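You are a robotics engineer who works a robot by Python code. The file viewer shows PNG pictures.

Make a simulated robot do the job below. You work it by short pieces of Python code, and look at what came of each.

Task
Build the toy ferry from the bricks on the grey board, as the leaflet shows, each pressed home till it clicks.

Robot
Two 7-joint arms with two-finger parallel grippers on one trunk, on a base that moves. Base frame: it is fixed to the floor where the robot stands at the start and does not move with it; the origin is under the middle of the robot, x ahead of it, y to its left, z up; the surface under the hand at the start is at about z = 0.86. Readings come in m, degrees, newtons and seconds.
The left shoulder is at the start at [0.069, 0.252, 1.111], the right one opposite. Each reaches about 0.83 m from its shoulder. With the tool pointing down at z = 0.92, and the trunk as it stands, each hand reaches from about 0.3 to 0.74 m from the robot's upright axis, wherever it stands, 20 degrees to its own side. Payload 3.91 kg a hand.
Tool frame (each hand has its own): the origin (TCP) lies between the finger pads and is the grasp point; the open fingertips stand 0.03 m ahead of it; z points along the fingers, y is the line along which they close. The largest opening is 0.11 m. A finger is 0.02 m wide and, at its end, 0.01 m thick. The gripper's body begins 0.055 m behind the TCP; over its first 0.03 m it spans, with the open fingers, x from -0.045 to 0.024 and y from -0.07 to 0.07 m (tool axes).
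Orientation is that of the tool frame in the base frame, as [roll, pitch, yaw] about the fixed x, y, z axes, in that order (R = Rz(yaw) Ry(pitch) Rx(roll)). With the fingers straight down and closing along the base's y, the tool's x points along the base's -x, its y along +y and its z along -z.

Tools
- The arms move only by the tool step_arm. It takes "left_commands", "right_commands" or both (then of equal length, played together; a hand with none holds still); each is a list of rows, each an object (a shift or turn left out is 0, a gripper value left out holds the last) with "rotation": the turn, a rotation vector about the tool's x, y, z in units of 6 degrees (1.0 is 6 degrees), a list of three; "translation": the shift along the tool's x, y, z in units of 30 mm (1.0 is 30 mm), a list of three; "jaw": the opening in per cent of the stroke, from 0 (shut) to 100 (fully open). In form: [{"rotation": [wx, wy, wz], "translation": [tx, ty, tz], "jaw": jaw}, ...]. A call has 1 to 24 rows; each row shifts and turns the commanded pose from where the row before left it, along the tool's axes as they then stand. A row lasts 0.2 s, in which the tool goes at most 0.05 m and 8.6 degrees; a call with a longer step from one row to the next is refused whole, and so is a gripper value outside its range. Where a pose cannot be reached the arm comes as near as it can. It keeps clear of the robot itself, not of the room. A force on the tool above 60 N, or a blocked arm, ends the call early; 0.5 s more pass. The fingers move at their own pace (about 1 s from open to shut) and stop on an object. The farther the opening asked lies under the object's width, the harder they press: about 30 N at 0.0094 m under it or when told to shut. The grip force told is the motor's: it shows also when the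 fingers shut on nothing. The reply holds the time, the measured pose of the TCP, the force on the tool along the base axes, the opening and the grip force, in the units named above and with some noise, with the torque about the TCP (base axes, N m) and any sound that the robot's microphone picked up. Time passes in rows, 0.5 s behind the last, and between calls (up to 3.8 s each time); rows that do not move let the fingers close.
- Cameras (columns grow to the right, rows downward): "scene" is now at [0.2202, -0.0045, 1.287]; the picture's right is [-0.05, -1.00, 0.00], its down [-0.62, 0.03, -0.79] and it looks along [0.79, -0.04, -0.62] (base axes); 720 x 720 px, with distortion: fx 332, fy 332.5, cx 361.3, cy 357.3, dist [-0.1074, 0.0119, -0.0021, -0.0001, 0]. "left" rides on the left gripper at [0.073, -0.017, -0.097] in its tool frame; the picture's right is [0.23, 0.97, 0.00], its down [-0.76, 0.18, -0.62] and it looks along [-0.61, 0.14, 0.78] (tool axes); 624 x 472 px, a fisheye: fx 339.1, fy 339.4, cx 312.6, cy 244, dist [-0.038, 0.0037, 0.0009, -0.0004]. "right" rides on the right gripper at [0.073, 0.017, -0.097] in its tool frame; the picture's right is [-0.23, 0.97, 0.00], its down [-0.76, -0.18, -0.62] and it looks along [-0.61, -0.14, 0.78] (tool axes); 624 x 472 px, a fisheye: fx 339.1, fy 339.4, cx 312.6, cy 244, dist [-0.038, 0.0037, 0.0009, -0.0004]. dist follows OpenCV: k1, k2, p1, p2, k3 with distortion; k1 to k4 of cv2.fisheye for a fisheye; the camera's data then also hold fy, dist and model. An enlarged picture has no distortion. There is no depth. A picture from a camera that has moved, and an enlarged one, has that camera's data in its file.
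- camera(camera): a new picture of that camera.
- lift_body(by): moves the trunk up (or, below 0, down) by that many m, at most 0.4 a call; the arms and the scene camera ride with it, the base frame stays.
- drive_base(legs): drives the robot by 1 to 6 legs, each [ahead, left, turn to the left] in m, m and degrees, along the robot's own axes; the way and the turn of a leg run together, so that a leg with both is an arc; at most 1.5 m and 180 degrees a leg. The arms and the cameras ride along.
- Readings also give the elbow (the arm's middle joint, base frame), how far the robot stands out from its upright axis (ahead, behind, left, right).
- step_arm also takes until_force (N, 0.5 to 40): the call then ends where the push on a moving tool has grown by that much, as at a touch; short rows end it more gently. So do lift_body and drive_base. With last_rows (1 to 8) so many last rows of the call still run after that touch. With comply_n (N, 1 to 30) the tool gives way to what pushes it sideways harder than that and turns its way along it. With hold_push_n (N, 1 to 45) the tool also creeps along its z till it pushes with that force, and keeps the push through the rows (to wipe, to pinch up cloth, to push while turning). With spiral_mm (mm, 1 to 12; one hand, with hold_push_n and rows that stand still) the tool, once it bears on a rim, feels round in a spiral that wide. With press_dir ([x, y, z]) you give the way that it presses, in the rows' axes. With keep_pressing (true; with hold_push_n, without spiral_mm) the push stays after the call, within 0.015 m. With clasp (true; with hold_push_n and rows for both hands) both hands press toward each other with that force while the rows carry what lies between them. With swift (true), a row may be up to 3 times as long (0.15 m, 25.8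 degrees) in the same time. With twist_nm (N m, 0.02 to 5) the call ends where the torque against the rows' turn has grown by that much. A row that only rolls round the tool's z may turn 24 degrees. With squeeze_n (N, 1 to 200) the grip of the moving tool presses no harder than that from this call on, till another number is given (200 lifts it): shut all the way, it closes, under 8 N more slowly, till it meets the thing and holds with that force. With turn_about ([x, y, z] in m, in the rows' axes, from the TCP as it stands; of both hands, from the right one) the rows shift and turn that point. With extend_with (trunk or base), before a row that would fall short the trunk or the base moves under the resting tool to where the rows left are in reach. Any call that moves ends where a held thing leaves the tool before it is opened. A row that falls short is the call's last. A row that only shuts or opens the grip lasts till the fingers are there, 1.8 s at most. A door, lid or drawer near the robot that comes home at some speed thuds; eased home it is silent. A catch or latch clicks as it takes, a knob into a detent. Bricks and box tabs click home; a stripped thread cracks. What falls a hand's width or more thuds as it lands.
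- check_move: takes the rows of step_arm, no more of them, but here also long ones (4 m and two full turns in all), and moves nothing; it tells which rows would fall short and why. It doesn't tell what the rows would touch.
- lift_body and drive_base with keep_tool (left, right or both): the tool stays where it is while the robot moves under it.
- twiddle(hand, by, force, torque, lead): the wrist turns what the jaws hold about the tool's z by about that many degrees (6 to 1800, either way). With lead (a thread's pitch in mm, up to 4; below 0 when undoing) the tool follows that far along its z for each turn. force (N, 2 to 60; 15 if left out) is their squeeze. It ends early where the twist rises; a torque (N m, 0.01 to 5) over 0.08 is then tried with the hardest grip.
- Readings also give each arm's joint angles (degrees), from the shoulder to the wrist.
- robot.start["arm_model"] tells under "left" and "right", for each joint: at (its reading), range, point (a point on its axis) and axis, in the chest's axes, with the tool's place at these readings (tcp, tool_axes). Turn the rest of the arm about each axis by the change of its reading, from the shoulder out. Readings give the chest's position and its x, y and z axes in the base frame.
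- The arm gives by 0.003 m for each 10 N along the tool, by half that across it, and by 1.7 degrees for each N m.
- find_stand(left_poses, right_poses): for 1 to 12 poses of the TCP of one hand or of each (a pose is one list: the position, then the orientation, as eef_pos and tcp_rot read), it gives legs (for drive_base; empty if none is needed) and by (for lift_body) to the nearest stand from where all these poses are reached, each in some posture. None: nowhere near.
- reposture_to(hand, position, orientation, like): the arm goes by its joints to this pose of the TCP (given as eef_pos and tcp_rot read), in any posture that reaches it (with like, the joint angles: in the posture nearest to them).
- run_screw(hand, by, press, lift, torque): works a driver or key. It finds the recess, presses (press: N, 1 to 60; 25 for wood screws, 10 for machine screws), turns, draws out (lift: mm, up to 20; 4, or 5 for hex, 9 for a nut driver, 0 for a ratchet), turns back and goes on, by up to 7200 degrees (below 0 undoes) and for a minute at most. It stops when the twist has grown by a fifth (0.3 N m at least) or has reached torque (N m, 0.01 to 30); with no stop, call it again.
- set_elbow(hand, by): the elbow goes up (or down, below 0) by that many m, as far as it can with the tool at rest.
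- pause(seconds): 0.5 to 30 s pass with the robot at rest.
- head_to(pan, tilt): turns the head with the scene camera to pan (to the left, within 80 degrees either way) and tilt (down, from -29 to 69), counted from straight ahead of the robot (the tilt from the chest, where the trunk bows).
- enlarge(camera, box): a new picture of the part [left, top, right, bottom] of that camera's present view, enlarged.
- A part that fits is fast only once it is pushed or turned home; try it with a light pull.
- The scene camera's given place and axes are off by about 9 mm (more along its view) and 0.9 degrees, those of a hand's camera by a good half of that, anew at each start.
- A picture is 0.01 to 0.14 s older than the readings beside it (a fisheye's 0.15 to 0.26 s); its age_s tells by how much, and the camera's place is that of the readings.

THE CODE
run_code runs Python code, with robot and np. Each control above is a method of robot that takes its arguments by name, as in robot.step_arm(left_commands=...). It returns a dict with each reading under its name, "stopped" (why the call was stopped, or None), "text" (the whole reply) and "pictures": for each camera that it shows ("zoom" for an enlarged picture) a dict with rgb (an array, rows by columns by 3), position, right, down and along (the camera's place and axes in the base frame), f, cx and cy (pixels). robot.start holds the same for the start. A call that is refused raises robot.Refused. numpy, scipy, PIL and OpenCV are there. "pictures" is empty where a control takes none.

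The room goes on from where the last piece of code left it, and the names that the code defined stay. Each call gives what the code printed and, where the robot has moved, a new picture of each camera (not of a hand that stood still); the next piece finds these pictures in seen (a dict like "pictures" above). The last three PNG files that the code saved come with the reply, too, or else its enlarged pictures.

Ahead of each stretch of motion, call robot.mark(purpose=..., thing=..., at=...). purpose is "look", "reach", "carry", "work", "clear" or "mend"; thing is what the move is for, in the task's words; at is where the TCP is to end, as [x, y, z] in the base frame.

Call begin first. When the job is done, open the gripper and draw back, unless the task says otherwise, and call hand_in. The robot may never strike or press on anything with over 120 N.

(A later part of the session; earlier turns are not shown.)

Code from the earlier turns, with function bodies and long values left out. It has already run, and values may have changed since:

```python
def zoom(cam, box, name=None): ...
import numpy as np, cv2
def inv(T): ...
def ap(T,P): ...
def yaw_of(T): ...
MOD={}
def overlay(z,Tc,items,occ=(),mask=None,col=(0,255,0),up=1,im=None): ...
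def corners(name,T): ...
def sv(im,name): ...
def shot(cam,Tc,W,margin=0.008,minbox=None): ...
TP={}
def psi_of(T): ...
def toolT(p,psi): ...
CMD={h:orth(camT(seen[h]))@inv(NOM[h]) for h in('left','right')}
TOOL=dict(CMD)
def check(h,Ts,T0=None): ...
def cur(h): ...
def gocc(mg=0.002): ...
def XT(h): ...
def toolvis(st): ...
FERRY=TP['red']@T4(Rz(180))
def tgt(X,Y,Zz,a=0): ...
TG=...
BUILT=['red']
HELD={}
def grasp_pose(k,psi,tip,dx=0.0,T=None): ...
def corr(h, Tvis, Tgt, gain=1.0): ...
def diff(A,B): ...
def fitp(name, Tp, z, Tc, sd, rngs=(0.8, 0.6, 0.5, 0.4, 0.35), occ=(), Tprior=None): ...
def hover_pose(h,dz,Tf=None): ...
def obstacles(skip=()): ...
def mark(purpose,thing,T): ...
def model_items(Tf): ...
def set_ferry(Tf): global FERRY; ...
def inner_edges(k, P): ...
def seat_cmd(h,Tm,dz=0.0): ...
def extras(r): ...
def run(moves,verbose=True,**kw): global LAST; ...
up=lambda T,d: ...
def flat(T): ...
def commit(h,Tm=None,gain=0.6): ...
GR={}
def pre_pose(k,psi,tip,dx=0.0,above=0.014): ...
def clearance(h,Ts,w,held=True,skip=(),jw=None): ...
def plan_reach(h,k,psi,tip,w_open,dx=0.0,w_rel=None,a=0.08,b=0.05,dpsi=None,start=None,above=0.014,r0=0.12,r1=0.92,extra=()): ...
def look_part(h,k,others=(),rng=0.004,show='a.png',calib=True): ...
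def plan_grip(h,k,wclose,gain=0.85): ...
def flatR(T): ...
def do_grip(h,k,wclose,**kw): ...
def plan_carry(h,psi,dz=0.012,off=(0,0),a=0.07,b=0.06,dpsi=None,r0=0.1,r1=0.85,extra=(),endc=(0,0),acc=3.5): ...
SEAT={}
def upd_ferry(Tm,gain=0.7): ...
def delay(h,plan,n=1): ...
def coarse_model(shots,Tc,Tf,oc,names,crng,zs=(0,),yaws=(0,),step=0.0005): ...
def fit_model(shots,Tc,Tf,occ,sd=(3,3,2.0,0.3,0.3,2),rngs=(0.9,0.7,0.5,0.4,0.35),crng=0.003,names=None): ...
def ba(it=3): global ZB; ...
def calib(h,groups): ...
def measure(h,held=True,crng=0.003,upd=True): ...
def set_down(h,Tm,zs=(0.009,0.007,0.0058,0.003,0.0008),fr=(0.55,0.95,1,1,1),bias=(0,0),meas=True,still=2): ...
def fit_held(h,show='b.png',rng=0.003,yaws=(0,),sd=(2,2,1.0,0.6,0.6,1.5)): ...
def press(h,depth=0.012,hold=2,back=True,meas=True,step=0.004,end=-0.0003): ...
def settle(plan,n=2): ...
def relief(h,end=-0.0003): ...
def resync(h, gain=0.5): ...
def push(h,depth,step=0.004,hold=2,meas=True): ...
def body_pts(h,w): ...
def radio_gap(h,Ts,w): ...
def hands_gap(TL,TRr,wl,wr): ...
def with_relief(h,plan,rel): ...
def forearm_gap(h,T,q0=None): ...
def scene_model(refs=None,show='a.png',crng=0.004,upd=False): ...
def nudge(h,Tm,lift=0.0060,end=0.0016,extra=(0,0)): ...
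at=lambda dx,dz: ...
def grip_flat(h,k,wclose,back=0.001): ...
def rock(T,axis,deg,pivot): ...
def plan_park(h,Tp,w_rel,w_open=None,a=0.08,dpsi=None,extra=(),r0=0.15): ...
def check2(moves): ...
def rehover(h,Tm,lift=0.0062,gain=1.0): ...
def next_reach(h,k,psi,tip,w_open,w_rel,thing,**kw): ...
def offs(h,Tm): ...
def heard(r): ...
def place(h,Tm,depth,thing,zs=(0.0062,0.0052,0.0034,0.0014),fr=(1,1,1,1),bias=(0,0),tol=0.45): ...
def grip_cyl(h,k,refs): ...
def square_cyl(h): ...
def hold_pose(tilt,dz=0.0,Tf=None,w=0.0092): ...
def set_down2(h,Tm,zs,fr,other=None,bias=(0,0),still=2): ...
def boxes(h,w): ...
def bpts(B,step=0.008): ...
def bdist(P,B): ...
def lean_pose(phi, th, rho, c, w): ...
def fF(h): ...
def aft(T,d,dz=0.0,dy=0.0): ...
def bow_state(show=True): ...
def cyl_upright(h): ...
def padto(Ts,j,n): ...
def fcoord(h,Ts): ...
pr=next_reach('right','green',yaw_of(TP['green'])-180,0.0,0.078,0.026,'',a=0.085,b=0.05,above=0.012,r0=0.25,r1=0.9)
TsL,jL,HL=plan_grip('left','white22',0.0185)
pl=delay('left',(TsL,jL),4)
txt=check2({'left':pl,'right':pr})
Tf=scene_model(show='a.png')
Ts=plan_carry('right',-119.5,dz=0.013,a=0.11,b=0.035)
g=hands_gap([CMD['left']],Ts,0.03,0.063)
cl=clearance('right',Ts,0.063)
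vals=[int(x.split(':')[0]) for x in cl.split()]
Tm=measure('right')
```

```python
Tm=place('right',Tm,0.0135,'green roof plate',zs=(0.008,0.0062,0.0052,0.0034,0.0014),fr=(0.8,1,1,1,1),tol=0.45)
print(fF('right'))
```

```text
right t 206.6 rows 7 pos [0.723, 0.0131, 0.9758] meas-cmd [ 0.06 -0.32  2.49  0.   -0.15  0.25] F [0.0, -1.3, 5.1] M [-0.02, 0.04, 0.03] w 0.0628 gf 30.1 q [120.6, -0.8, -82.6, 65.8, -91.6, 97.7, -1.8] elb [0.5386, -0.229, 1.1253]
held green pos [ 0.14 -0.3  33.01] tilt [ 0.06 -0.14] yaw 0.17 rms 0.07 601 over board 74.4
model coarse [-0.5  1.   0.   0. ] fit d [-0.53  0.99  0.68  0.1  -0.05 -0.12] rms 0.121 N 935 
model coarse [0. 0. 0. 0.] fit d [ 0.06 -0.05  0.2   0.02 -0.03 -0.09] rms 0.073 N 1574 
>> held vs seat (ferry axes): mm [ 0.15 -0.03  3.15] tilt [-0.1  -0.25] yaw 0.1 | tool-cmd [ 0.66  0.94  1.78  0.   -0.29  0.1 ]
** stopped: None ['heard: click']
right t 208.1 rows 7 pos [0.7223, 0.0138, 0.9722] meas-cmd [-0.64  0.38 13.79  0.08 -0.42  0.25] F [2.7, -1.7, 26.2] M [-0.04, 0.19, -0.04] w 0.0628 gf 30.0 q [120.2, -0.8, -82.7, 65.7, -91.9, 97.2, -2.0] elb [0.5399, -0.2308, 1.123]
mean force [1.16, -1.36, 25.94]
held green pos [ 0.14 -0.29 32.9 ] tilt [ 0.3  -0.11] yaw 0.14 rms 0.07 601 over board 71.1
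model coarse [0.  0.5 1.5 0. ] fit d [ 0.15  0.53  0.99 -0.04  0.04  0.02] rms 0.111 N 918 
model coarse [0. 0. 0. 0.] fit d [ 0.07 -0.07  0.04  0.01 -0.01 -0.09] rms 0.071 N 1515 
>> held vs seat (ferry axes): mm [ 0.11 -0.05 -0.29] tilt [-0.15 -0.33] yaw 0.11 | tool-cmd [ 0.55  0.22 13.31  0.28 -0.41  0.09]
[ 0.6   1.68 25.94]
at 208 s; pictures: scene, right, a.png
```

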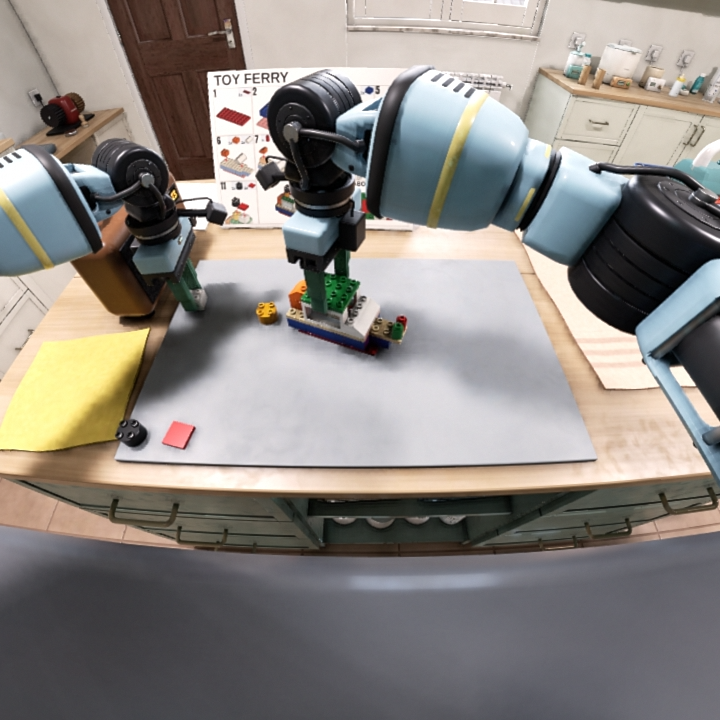

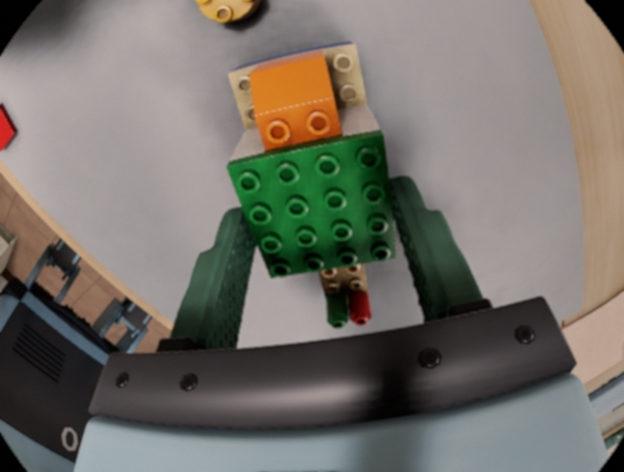

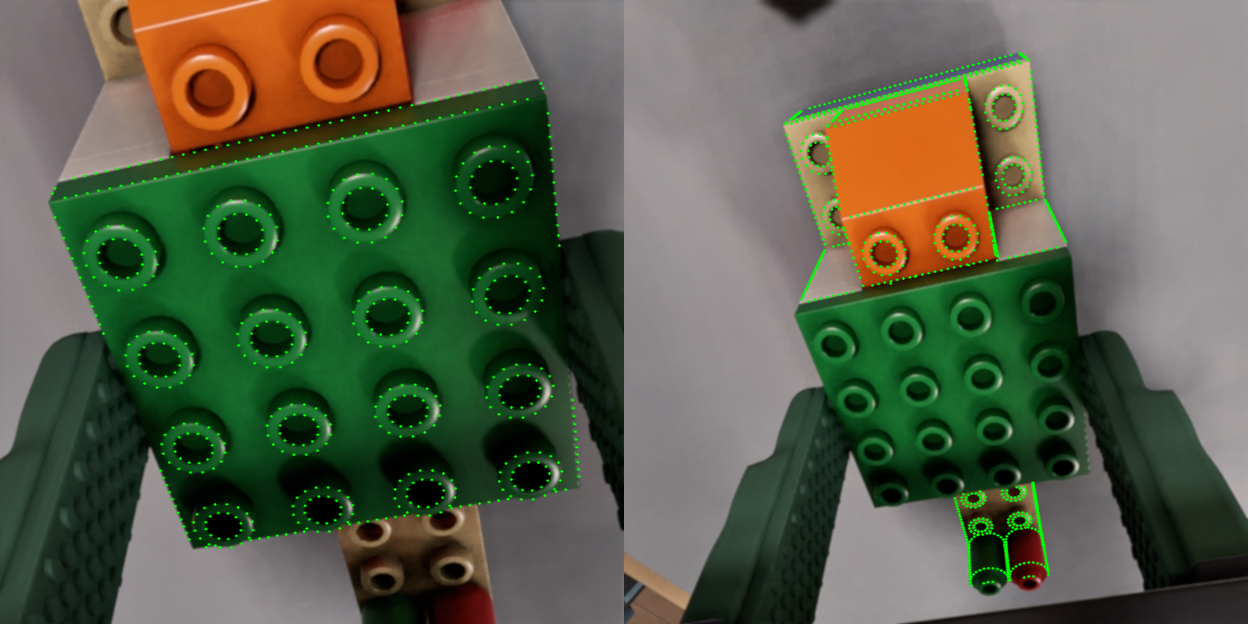

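```python
commit('right')
Tp=toolT([0.575,-0.275,1.02],-119.5)
pr=plan_park('right',Tp,0.076,a=0.06)
for T,j in zip(*pr): print('R',(ap(inv(FERRY),ap(T,[0,0,0.032]))*1000).round(1),round(psi_of(T),1),j)
resync('left',0.5)
T0=CMD['left']
Ts=plan_carry('left',60.5,dz=0.012,a=0.07,b=0.04,extra=[ap(FERRY,[-0.16,-0.025,0.125+0.04])],r0=0.25,r1=0.85)
fcoord('left',Ts); print('radio',radio_gap('left',Ts,0.03))
for d in (4,5,6): print(d,hands_gap([CMD['left']]*d+Ts,pr[0],0.03,0.076))
pl=delay('left',(Ts,[None]*len(Ts)),5); print(check2({'left':pl,'right':pr}))
```

```text
rows 15 clear 5:green 5:green 5:green 5:green 5:green 8:green 26:green 41:green 69:cylG 73:cylG 92:cylG 121:cylG 156:cylG 189:cylG 208:cylG
every row is in reach
R [-14.9  -0.   63.1] -119.7 None
R [-14.9  -0.   67.5] -119.7 None
R [-14.9  -0.   71.9] -119.7 None
R [-14.9  -0.   71.9] -119.7 0.076
R [-14.8  -0.   80.1] -119.7 None
R [ -4.9   0.4 101.5] -119.7 None
R [ 32.8   2.2 115.5] -119.7 None
R [ 73.2   4.2 120.4] -119.7 None
R [113.7   6.1 122.5] -119.7 None
R [154.4   8.  123.2] -119.6 None
R [195.   10.  123.1] -119.6 None
R [235.6  11.9 122.5] -119.6 None
R [276.2  13.8 121.4] -119.5 None
R [300.6  15.  120.6] -119.5 None
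R [308.7  15.4 120.3] -119.5 None
rows 12 clear 99:yellow 97:yellow 89:yellow 74:yellow 68:yellow 56:slopeO 35:slopeO 32:green 31:green 25:green 13:green 7:green
left hand would fall short: row 7, 8, 9, 10, 11 (row 7: the arm would meet the other arm; short by 0.038 m and 6.0 degrees; the last pose is in reach with the trunk moved by -0.2 m; with extend_with the robot looks for a place from which the rows are in reach)
[-258.2  -44.2    5.1] 87.6
[-256.8  -44.    21.4] 87.6
[-245.7  -41.9   45.9] 87.6
[-216.9  -36.7   70.2] 87.1
[-183.   -30.8   86.8] 82.6
[-147.3  -24.6   98.8] 76.7
[-110.6  -18.3  107.2] 70.3
[-73.3 -12.1 112.3] 64.5
[-35.6  -5.9 112.8] 60.3
[ -9.5  -1.7 106.7] 60.3
[-0.2 -0.2 94.2] 60.3
[ 0.  -0.2 88.8] 60.3
radio [19, 21, 32, 67, 107, 143, 177, 211, 246, 270, 276, 275]
4 [39, 39, 40, 40, 40, 50, 74, 86, 89, 92, 95, 98, 101, 99, 98, 98]
5 [39, 39, 40, 40, 42, 58, 90, 115, 126, 130, 133, 135, 139, 125, 107, 98, 98]
6 [39, 39, 40, 40, 42, 61, 98, 130, 155, 167, 170, 174, 176, 163, 133, 107, 98, 98]
every row is in reach
at 208 s; pictures: scene
```

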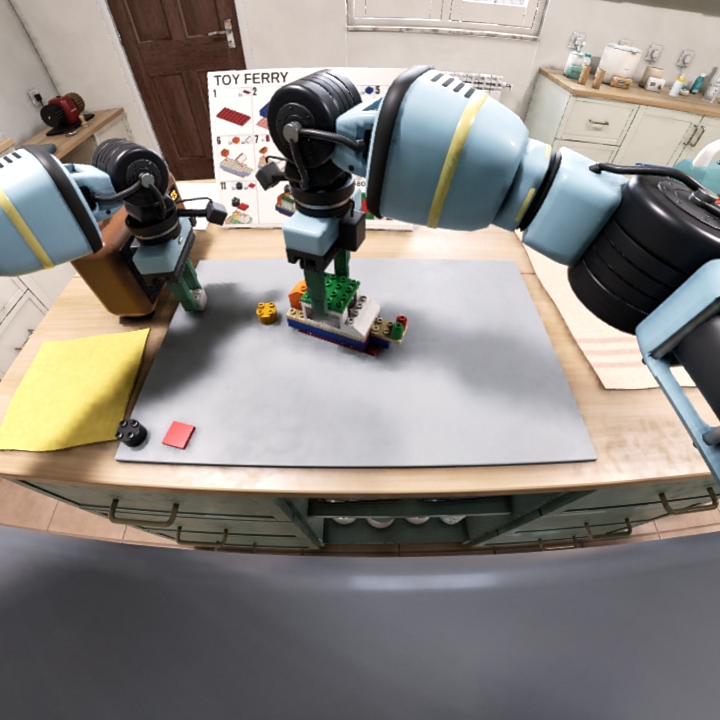

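```python
mark('carry','white 2x2 brick (wheelhouse)',hover_pose('left',0))
r=run({'left':settle(pl,4),'right':pr})
cur('right')
Tm=measure('left')
```

```text
left t 212.6 rows 21 pos [0.7138, 0.0003, 0.9973] meas-cmd [-1.23  0.48  0.12 -0.17  0.1   0.14] F [-0.5, 0.7, 0.4] M [0.0, 0.01, 0.0] w 0.0302 gf 29.6 q [126.4, 14.2, -87.8, 80.7, -83.4, 94.9, -44.7] elb [0.6054, 0.2878, 1.1577]
right t 212.6 rows 21 pos [0.5764, -0.2743, 1.0188] meas-cmd [ 1.4   0.7  -1.2  -0.22  0.01 -0.1 ] F [-0.4, 0.3, -0.1] M [-0.02, -0.01, -0.02] w 0.0757 gf 0.1 q [123.2, 55.2, -77.6, 116.9, -80.5, 103.2, -5.4] elb [0.3803, -0.5025, 1.1342]
held white22 pos [-0.47 -0.07 40.35] tilt [ 0.16 -0.11] yaw 0.43 rms 0.081 193 over board 89.2
model coarse [0. 0. 0. 0.] fit d [ 0.25  0.15  0.54  0.06  0.08 -0.09] rms 0.216 N 1392   <<< POOR FIT
model coarse [0. 0. 0. 0.] fit d [ 0.1  -0.08  0.05 -0.01 -0.14  0.02] rms 0.088 N 2129 
>> held vs seat (ferry axes): mm [ 1.11  0.06 11.77] tilt [-0.06 -0.03] yaw 0.06 | tool-cmd [-0.53 -0.82  0.02 -0.33 -0.02  0.28]
at 213 s; pictures: scene, right, left, a.png
```

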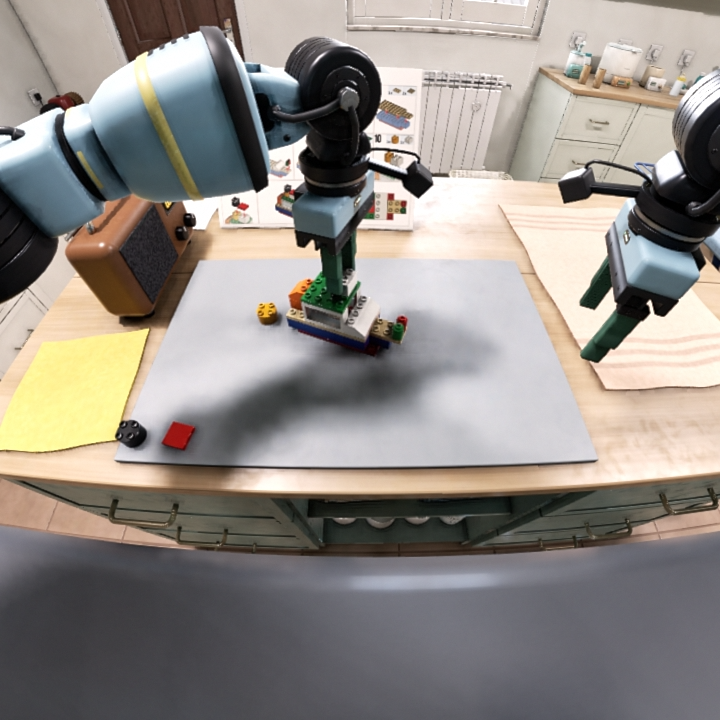

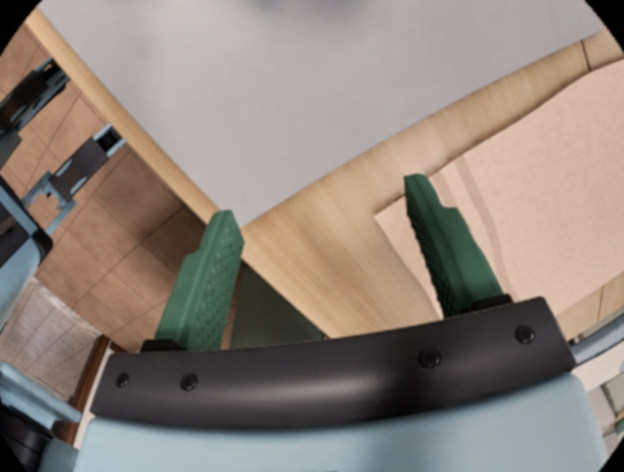

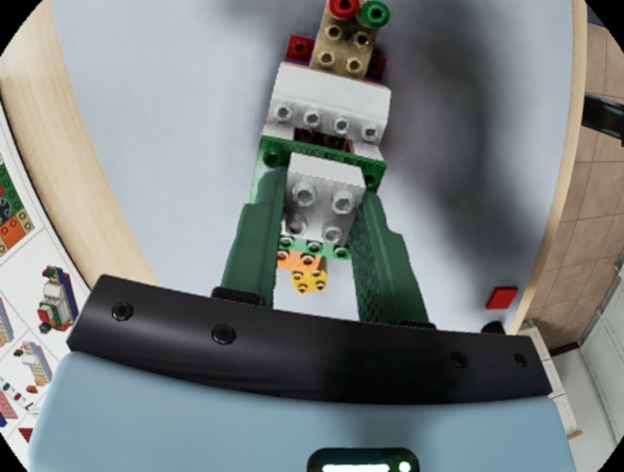

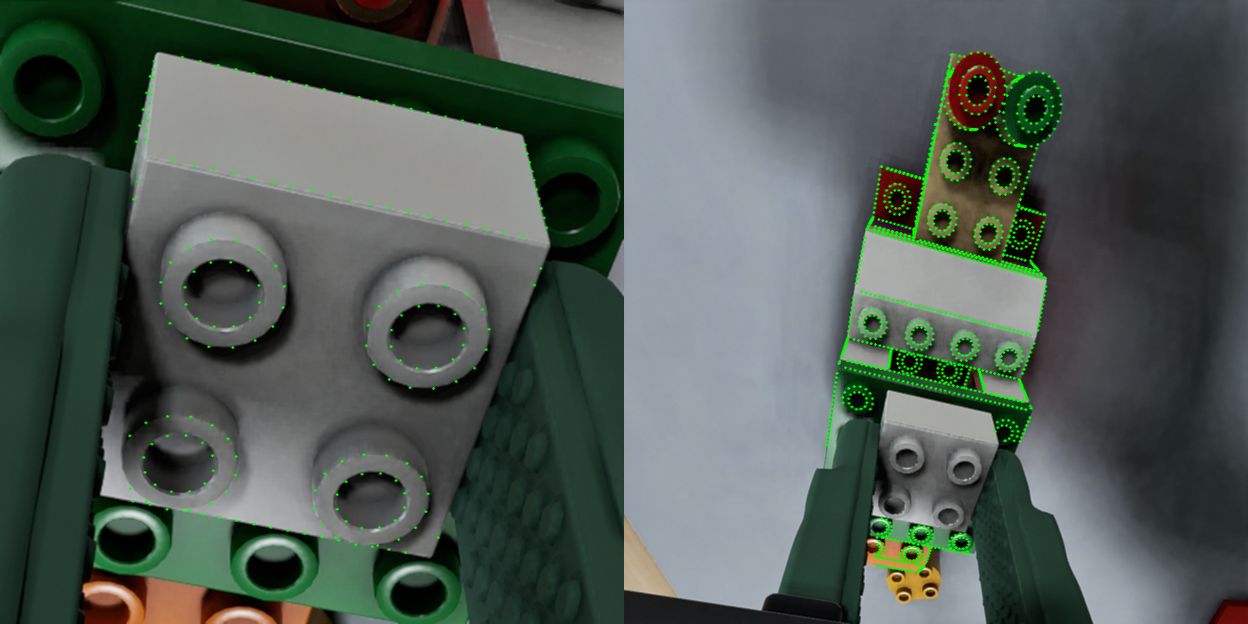

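```python
def local_fit(h,Tm,names):
    Tc=cur(h); occ=gocc(0.0015)+[(HELD[q][0],TOOL[q]@HELD[q][1]) for q in HELD]
    W=np.vstack([corners(k,Tm@TG[k]) for k in names]); z=shot(h,Tc,W,margin=0.002)
    T,oc,ms=fit_model([z],Tc,Tm,occ,crng=0,rngs=(0.6,0.45,0.35),sd=(3,3,1,0.1,0.1,1),names=names)
    print('local offs',offs(h,T).round(2)); sv(overlay(z,Tc,[(k,T@TG[k]) for k in names],oc),'b.png'); return T
Tl=local_fit('left',Tm,['green'])
if np.abs(offs('left',Tl)-offs('left',Tm))[:2].max()<0.35:
    Tm=place('left',Tm,0.008,'white 2x2 brick (wheelhouse)',zs=(0.008,0.0062,0.0052,0.0034,0.0016),fr=(0.8,1,1,1,1),tol=0.45); print(fF('left'))
```

```text
model coarse [0. 0. 0. 0.] fit d [-0.22  0.   -0.33  0.02 -0.02  0.19] rms 0.091 N 235 
local offs [ 1.37  0.09 12.1 ]
left t 214.1 rows 7 pos [0.7146, 0.0007, 0.9884] meas-cmd [-0.61 -0.08  1.42 -0.22  0.01  0.15] F [0.8, 0.2, 3.0] M [-0.01, 0.0, -0.02] w 0.0302 gf 30.1 q [125.6, 14.5, -88.2, 81.1, -84.1, 94.2, -44.7] elb [0.6069, 0.2883, 1.1505]
held white22 pos [-0.33 -0.06 40.1 ] tilt [ 0.13 -0.11] yaw 0.33 rms 0.081 191 over board 81.7
model coarse [0.5 0.5 1.5 0. ] fit d [ 0.33  0.47  1.4   0.15  0.04 -0.02] rms 0.188 N 1351   <<< POOR FIT
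model coarse [0. 0. 0. 0.] fit d [-0.01 -0.13  0.07 -0.05 -0.06  0.03] rms 0.087 N 1928 
>> held vs seat (ferry axes): mm [0.06 0.06 3.4 ] tilt [-0.22 -0.09] yaw 0.11 | tool-cmd [-0.08 -1.01  2.48 -0.46 -0.08  0.27]
** stopped: None ['heard: click']
left t 215.2 rows 5 pos [0.7149, 0.0015, 0.9858] meas-cmd [-0.31  0.72  8.42  0.06 -0.49  0.24] F [-0.3, 1.1, 16.4] M [0.06, 0.09, 0.0] w 0.0302 gf 29.9 q [125.3, 14.4, -88.5, 81.2, -84.7, 94.0, -44.5] elb [0.6052, 0.2859, 1.1489]
mean force [0.33, 1.04, 15.89]
held white22 pos [-0.32 -0.09 40.03] tilt [ 0.25 -0.09] yaw 0.44 rms 0.069 193 over board 77.5
model coarse [0. 0. 0. 0.] fit d [ 0.19 -0.05  0.41  0.12  0.12 -0.01] rms 0.18 N 1348   <<< POOR FIT
model coarse [0. 0. 0. 0.] fit d [ 0.05 -0.14  0.13 -0.04 -0.05  0.04] rms 0.079 N 1889 
>> held vs seat (ferry axes): mm [0.12 0.1  0.16] tilt [ 0.36 -0.26] yaw 0.0 | tool-cmd [-0.7  -1.4   7.83 -0.05 -0.46  0.32]
[-1.07 -0.23 15.89]
at 215 s; pictures: scene, left, b.png, a.png
```

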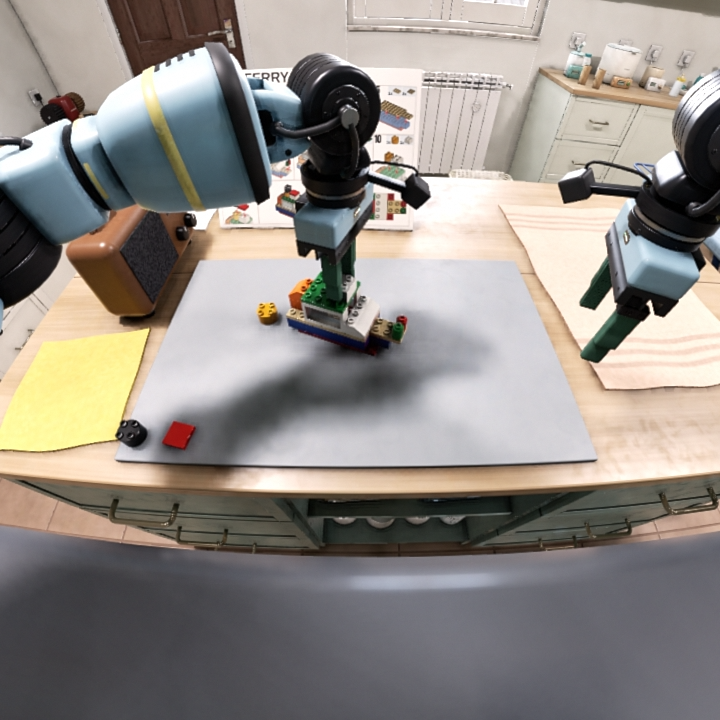

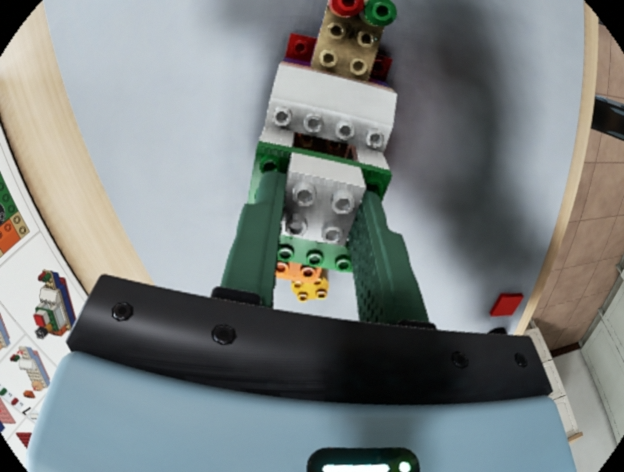

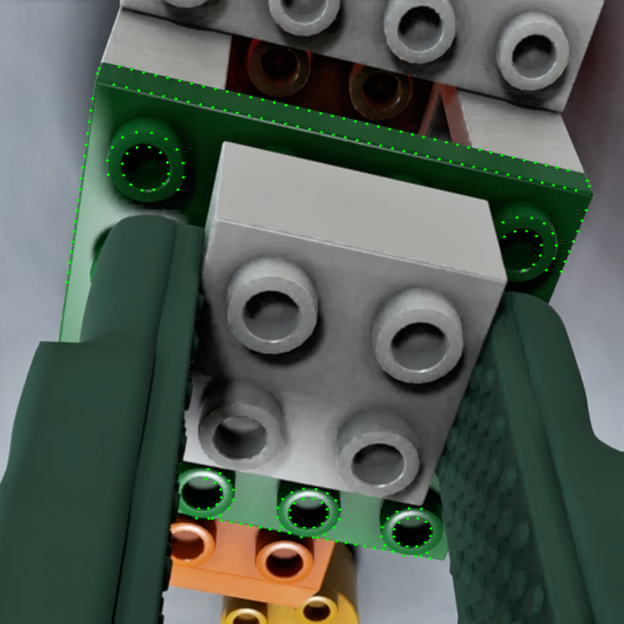

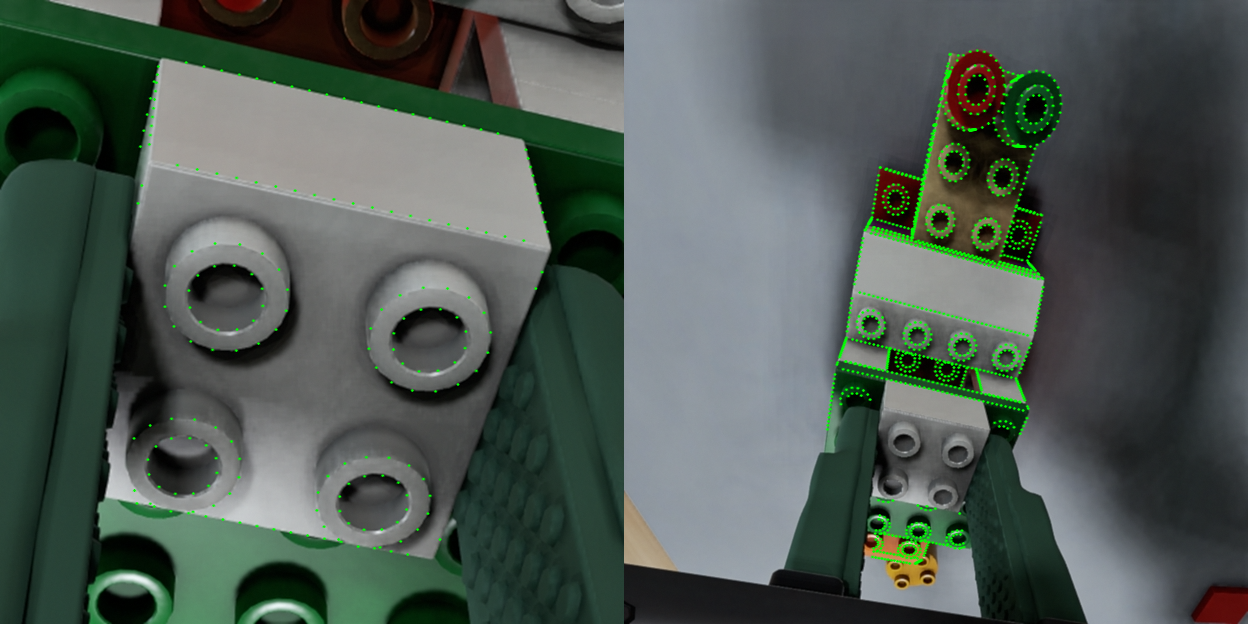

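```python
def body_clear(h,Ts,w):
    P=bpts(boxes(h,w)[:6],0.008); B=[]
    for k in BUILT:
        c=corners(k,TG[k]); lo=c.min(0); hi=c.max(0); hi[2]=TG[k][2,3]+MOD[k]['h']+0.0043; B.append((lo[0],hi[0],lo[1],hi[1],lo[2],hi[2]))
    B=np.array(B); return [int(bdist(ap(inv(FERRY)@T,P),B)*1000) for T in Ts]
commit('left')
pl=next_reach('left','yellow',yaw_of(TP['yellow']),0.0105,0.047,0.042,'',a=0.055,b=0.085,above=0.012,r0=0.25,r1=0.9)
for T,j in zip(*pl): print('L',(ap(inv(FERRY),ap(T,[0,0,0.032]))*1000).round(1),round(psi_of(T),1),j)
print(body_clear('left',pl[0]+[grasp_pose('yellow',*GR['yellow'])],0.047)); print(clearance('left',pl[0],0.03,held=False,jw=pl[1]))
```

```text
rows 10 clear 0:green 4:white22 4:white22 4:white22 16:white22 30:green 22:slopeO 22:slopeO 20:yellow 14:yellow
every row is in reach
L [-0.8 -0.5 81.5] 60.3 None
L [-0.8 -0.5 85.4] 60.3 None
L [-0.8 -0.5 85.4] 60.3 0.042
L [-0.9 -0.6 92.9] 60.3 None
L [ -8.3  -2.  113.6] 60.3 None
L [-43.7  -9.1 118.4] 63.4 None
L [-73.5 -15.1 107.4] 70.7 None
L [-96.8 -19.7  90.4] 78.1 None
L [-116.3  -23.6   62.8] 85.3 0.047
L [-121.8  -24.7   41. ] 86.9 None
L [-122.2  -24.8   33.5] 86.9 None
[68, 72, 72, 79, 100, 105, 98, 93, 74, 53, 45, 21]
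0:green 0:white22 4:white22 4:white22 4:white22 16:white22 30:green 22:slopeO 22:slopeO 20:yellow 14:yellow
at 215 s; pictures: scene
```

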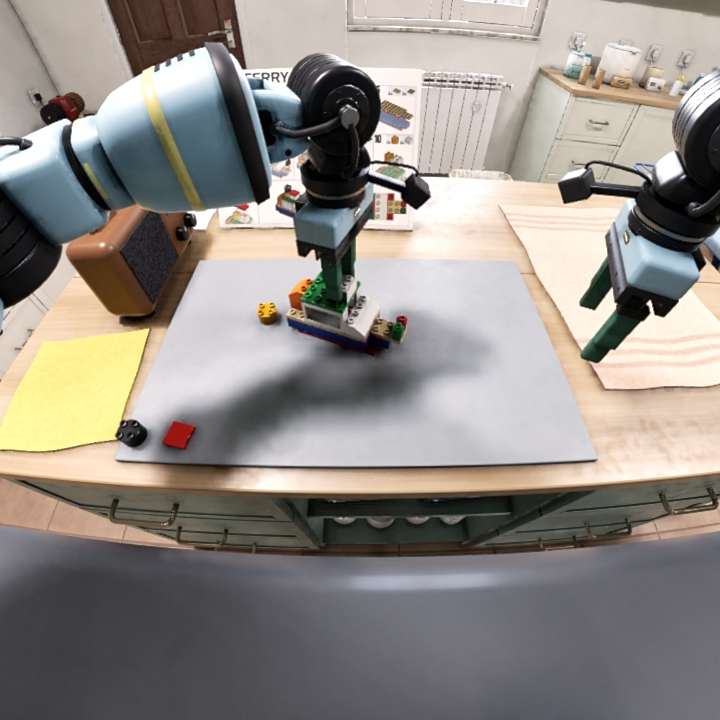

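```python
mark('reach','yellow round brick (funnel)',grasp_pose('yellow',*GR['yellow']))
r=run({'left':settle(pl,3)})
T1=look_part('left','yellow',calib=False,show='a.png'); resync('left',0.5)
d=diff(T1,TP['yellow'])
if np.abs(d[:2]).max()<3.5 and abs(d[5])<3:
    r=do_grip('left','yellow',0.0185)
```

```text
left t 218.3 rows 14 pos [0.7543, 0.1202, 0.9328] meas-cmd [-0.4   2.1  -0.38 -0.12 -0.29 -0.12] F [0.9, 0.1, -0.3] M [0.0, 0.04, 0.0] w 0.0464 gf 0.1 q [120.1, 30.9, -91.1, 86.9, -89.0, 89.6, -29.2] elb [0.5917, 0.3862, 1.1247]
part yellow seen-map [-0.71  0.95 -0.14 -0.05  0.02 -0.02] rms 0.106 210 | tool-cmd [-0.04  1.91 -0.66 -0.16 -0.32  0.07]
grip clear 11:yellow 6:yellow 6:yellow 6:yellow
left t 219.9 rows 5 pos [0.7552, 0.1193, 0.9089] meas-cmd [ 1.16  1.2   0.52 -0.02 -0.4   0.18] F [-0.3, 0.7, -0.6] M [-0.02, -0.01, -0.02] w 0.0302 gf 30.0 q [118.0, 30.7, -92.0, 86.9, -90.7, 87.6, -29.0] elb [0.5916, 0.3836, 1.1112]
held yellow pos [-0.71  0.19 41.62] tilt [-0.22 -0.45] yaw 0.14 rms 0.096 170 over board -0.4
at 220 s; pictures: scene, left, a.png, b.png
```

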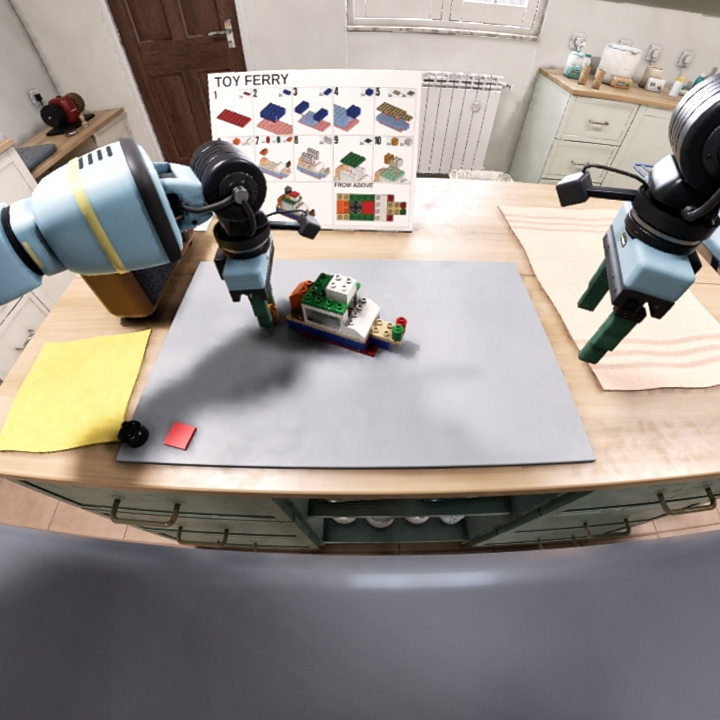

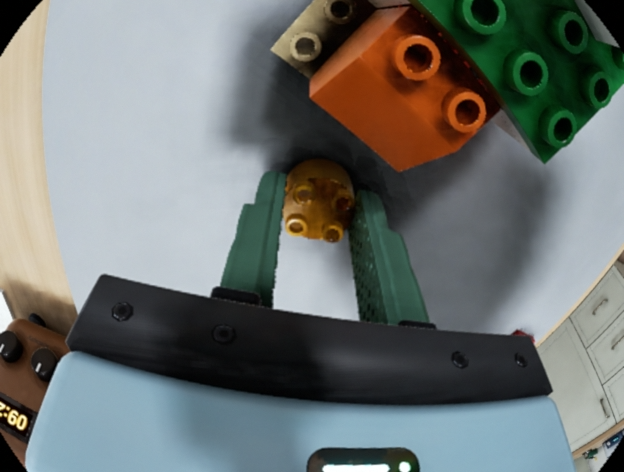

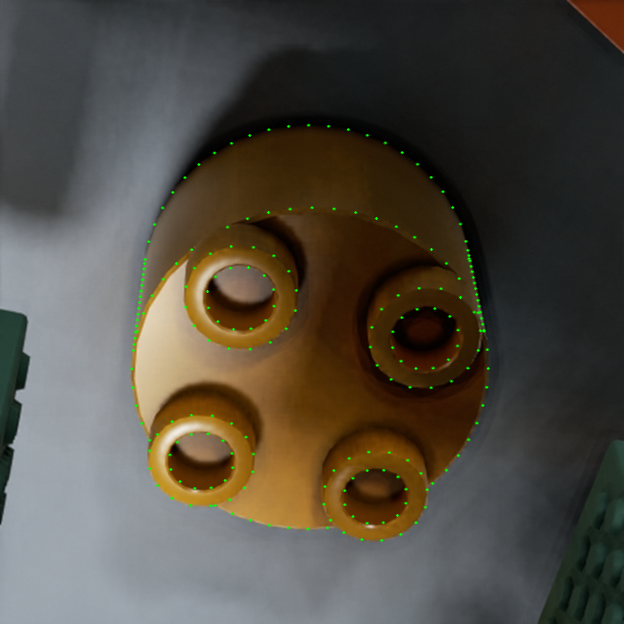

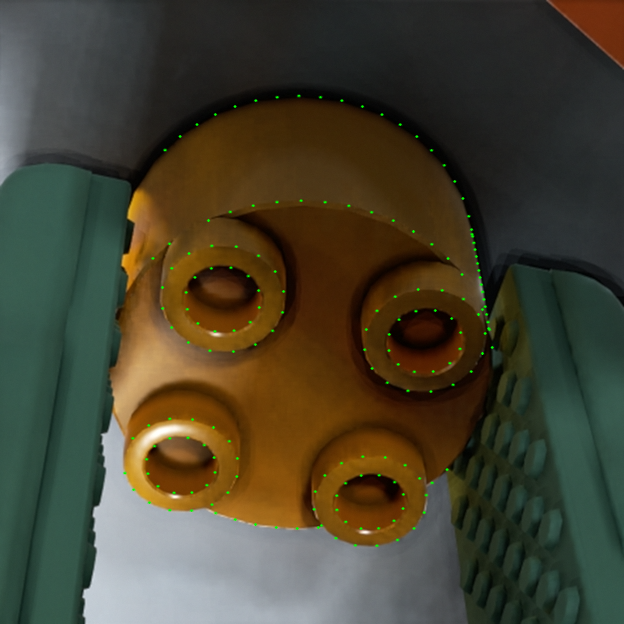

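```python
resync('left',0.6)
Ts=plan_carry('left',60.5,dz=0.012,off=(-0.005,0),a=0.125,b=0.028,endc=(-0.016,0),r0=0.15,r1=0.8)
fcoord('left',Ts); bc=body_clear('left',Ts,0.03); print(bc)
cl=clearance('left',Ts,0.0302); vals=[int(x.split(':')[0]) for x in cl.split()]
assert min(vals)>=4 and min(vals[:-2])>=9 and min(bc)>=18
mark('carry','yellow round brick (funnel)',hover_pose('left',0))
r=run({'left':settle((Ts,None),4)})
Tm=measure('left'); Tl=local_fit('left',Tm,['green','white22'])
```

```text
rows 9 clear 21:tanB 21:blueC 20:tanB 20:slopeO 16:slopeO 24:slopeO 19:white22 7:white22 5:white22
every row is in reach
[-122.8  -25.5    4.6] 86.9
[-122.7  -25.5   20.4] 86.9
[-121.3  -24.9   46.4] 83.3
[-115.4  -22.7   74.4] 76.2
[-102.   -17.9   96.2] 69.1
[-75.6  -9.1 108.4] 62.1
[-51.1  -2.  103.9] 60.2
[-39.7  -0.   93.3] 60.2
[-37.    0.   88.8] 60.2
[26, 42, 67, 95, 109, 109, 100, 89, 84]
left t 222.6 rows 13 pos [0.7337, 0.0319, 0.9983] meas-cmd [0.53 0.7  0.2  0.2  0.18 0.05] F [0.1, -1.0, 0.3] M [-0.03, 0.0, 0.03] w 0.0302 gf 30.2 q [124.8, 17.9, -86.7, 80.3, -85.4, 96.2, -48.9] elb [0.608, 0.308, 1.1514]
held yellow pos [-0.8   0.27 41.65] tilt [-0.07 -0.41] yaw 0.08 rms 0.08 171 over board 89.9
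model coarse [ 0.5 -1.   1.5  0. ] fit d [ 0.48 -1.21  0.93 -0.01  0.07  0.07] rms 0.14 N 1302   <<< POOR FIT
model coarse [0. 0. 0. 0.] fit d [-0.06 -0.12 -0.12  0.02 -0.03  0.04] rms 0.082 N 1762 
>> held vs seat (ferry axes): mm [-4.41  1.37 12.22] tilt [0.16 0.21] yaw 0.12 | tool-cmd [-0.41 -1.15  1.09  0.17  0.18  0.18]
model coarse [0. 0. 0. 0.] fit d [-0.08  0.02  0.09  0.03  0.07 -0.01] rms 0.07 N 577 
local offs [-4.44  1.39 12.09]
at 223 s; pictures: scene, left, a.png, b.png
```

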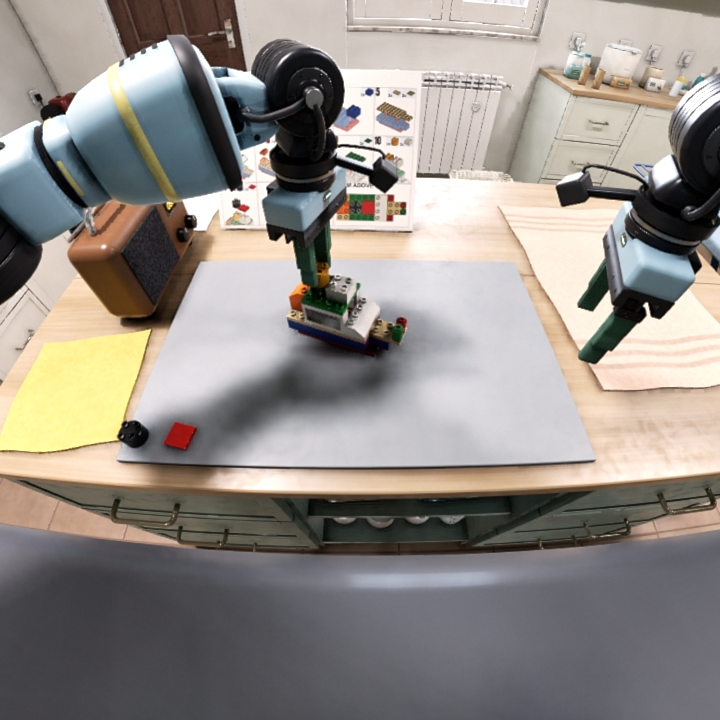

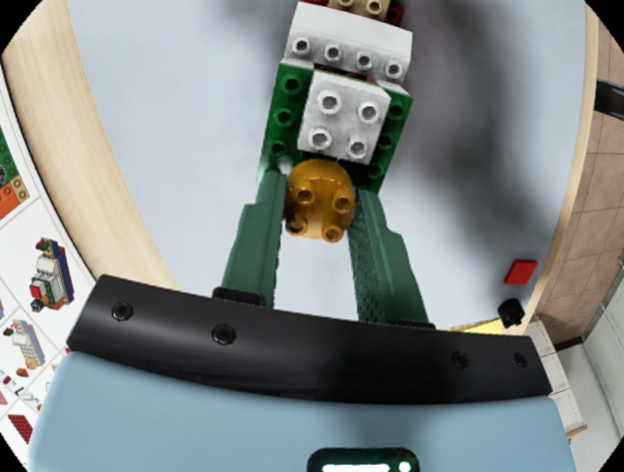

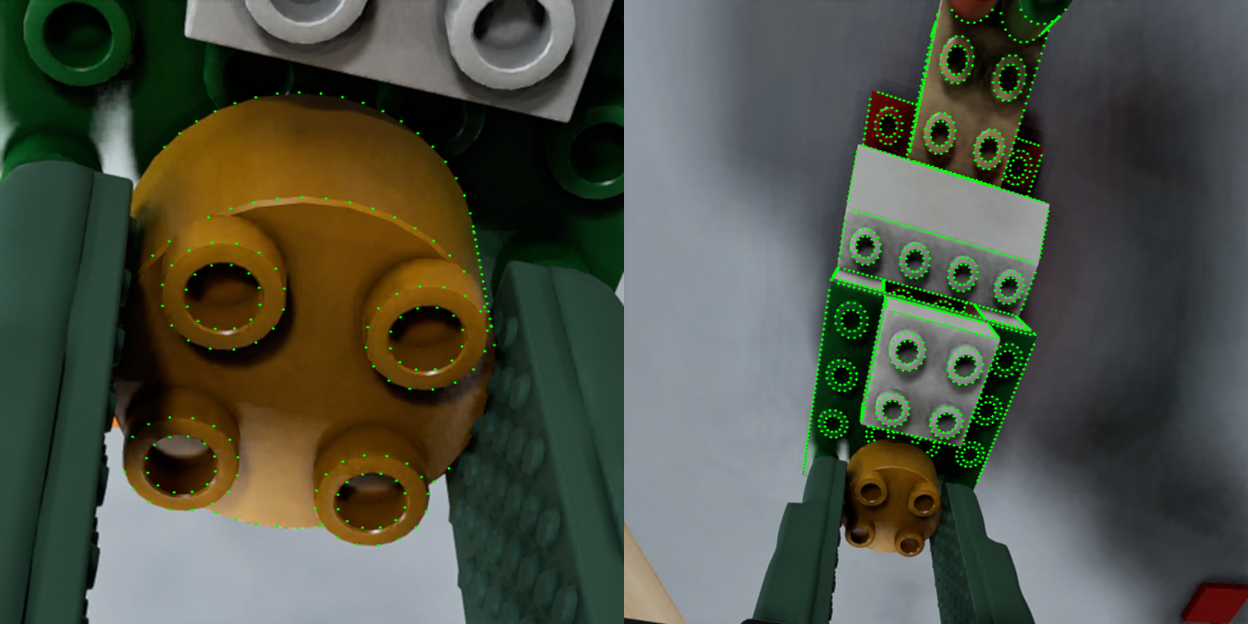

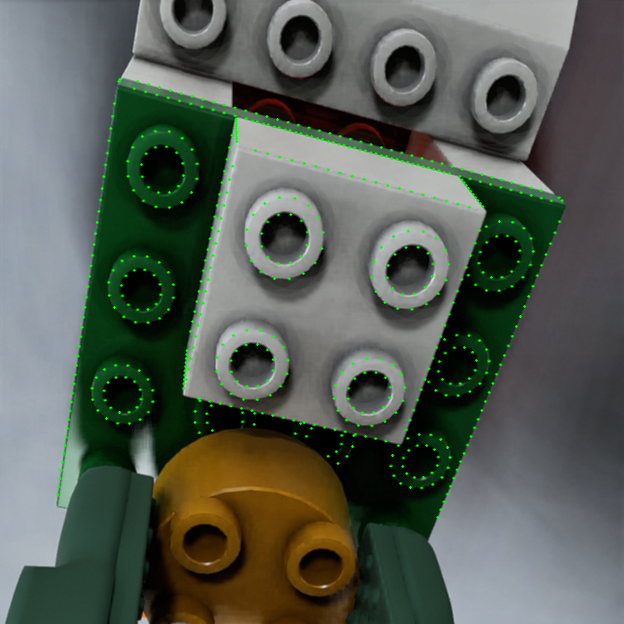

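```python
Tm=place('left',Tm,0.008,'yellow round brick (funnel)',zs=(0.0095,0.0072,0.0062,0.0054,0.0036,0.0018),fr=(0.5,0.9,1,1,1,1),tol=0.45); print(fF('left'))
```

```text
left t 224.3 rows 8 pos [0.7305, 0.0272, 0.9883] meas-cmd [ 0.6  -0.87  0.38 -0.18 -0.36  0.25] F [-1.0, 0.6, 3.5] M [0.01, -0.03, 0.01] w 0.03 gf 30.3 q [123.9, 18.1, -86.9, 81.9, -86.3, 94.9, -47.6] elb [0.6054, 0.3086, 1.1497]
held yellow pos [-0.7   0.25 41.49] tilt [-0.13 -0.39] yaw 0.11 rms 0.082 153 over board 80.5
model coarse [1. 2. 0. 0.] fit d [0.97 2.03 0.56 0.01 0.05 0.17] rms 0.137 N 1354 
model coarse [0. 0. 0. 0.] fit d [-0.05 -0.1   0.    0.03 -0.01  0.04] rms 0.084 N 1767 
>> held vs seat (ferry axes): mm [-0.05 -0.11  3.11] tilt [-0.15 -0.52] yaw 0.08 | tool-cmd [ 0.73 -2.36  1.74 -0.22 -0.27  0.41]
left t 225.4 rows 5 pos [0.7297, 0.0282, 0.986] meas-cmd [-0.2   0.13  7.88 -0.19 -0.58  0.25] F [1.7, 0.7, 16.3] M [0.13, 0.04, -0.05] w 0.0301 gf 29.9 q [123.9, 18.3, -88.0, 82.2, -86.1, 93.6, -47.6] elb [0.6054, 0.3116, 1.149]
mean force [2.9, 0.86, 16.75]
held yellow pos [-0.63  0.2  41.38] tilt [-0.13 -0.37] yaw 0.12 rms 0.077 152 over board 77.5
model coarse [ 1.  -1.5  1.5  0. ] fit d [ 0.88 -1.53  0.59  0.07  0.   -0.01] rms 0.134 N 1354 
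model coarse [0. 0. 0. 0.] fit d [-0.16 -0.19  0.1  -0.02  0.05  0.03] rms 0.078 N 1635 
>> held vs seat (ferry axes): mm [ 0.06 -0.04  0.  ] tilt [-0.16 -0.84] yaw 0.05 | tool-cmd [-1.8  -1.37  8.45 -0.38 -0.55  0.34]
[-2.18  2.09 16.75]
at 225 s; pictures: scene, left, a.png
```

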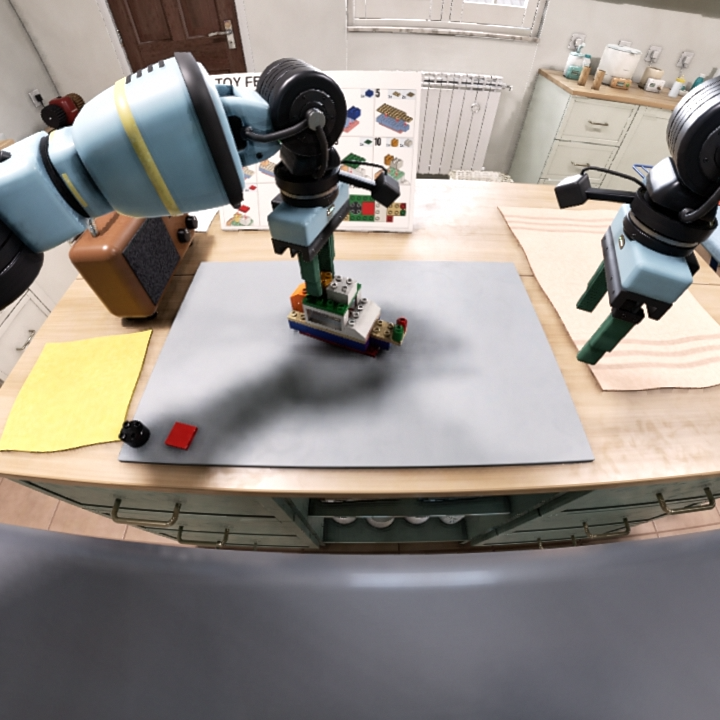

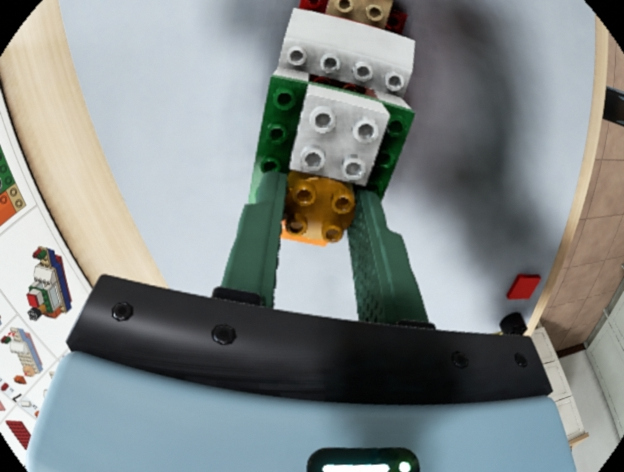

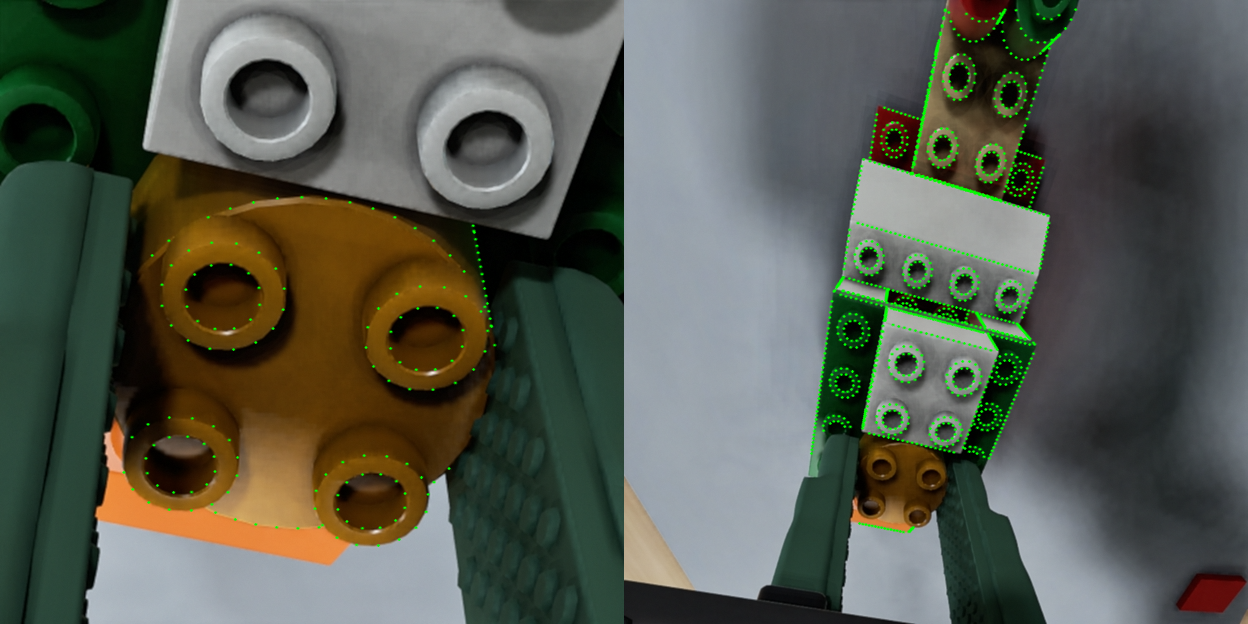

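```python
S=SEAT['left']; piv=ap(S@HELD['left'][1],[0,0,0])
S2=rock(S,FERRY[:3,0],-0.55,piv); S2[:3,3]+=FERRY[:3,:2]@np.array([-0.0009,0.0005]); SEAT['left']=S2
r=run({'left':([up(S2,-0.0092),up(S2,-0.011)]+[up(S2,-0.011)]*2,None)}); print(fF('left'))
Tm=measure('left')
```

```text
** stopped: None ['heard: click']
left t 226.3 rows 4 pos [0.7302, 0.0279, 0.9858] meas-cmd [-0.93 -0.51 10.68  0.02 -0.42  0.25] F [0.3, -0.5, 20.7] M [0.13, 0.05, 0.0] w 0.0301 gf 30.1 q [123.9, 17.8, -88.1, 81.1, -85.7, 94.2, -48.1] elb [0.6051, 0.3068, 1.1485]
[-0.31  1.48 21.33]
held yellow pos [-0.65  0.21 41.39] tilt [-0.13 -0.36] yaw 0.13 rms 0.077 153 over board 76.8
model coarse [-0.5  0.   0.   0. ] fit d [-0.45  0.14  0.09  0.02  0.02 -0.06] rms 0.142 N 1367   <<< POOR FIT
model coarse [0. 0. 0. 0.] fit d [-0.13 -0.15  0.06  0.01  0.03  0.03] rms 0.075 N 1611 
>> held vs seat (ferry axes): mm [ 0.02 -0.06 -0.19] tilt [-0.04 -0.01] yaw 0.13 | tool-cmd [-1.46 -1.68 10.74 -0.12 -0.33  0.39]
at 226 s; pictures: scene, a.png
```

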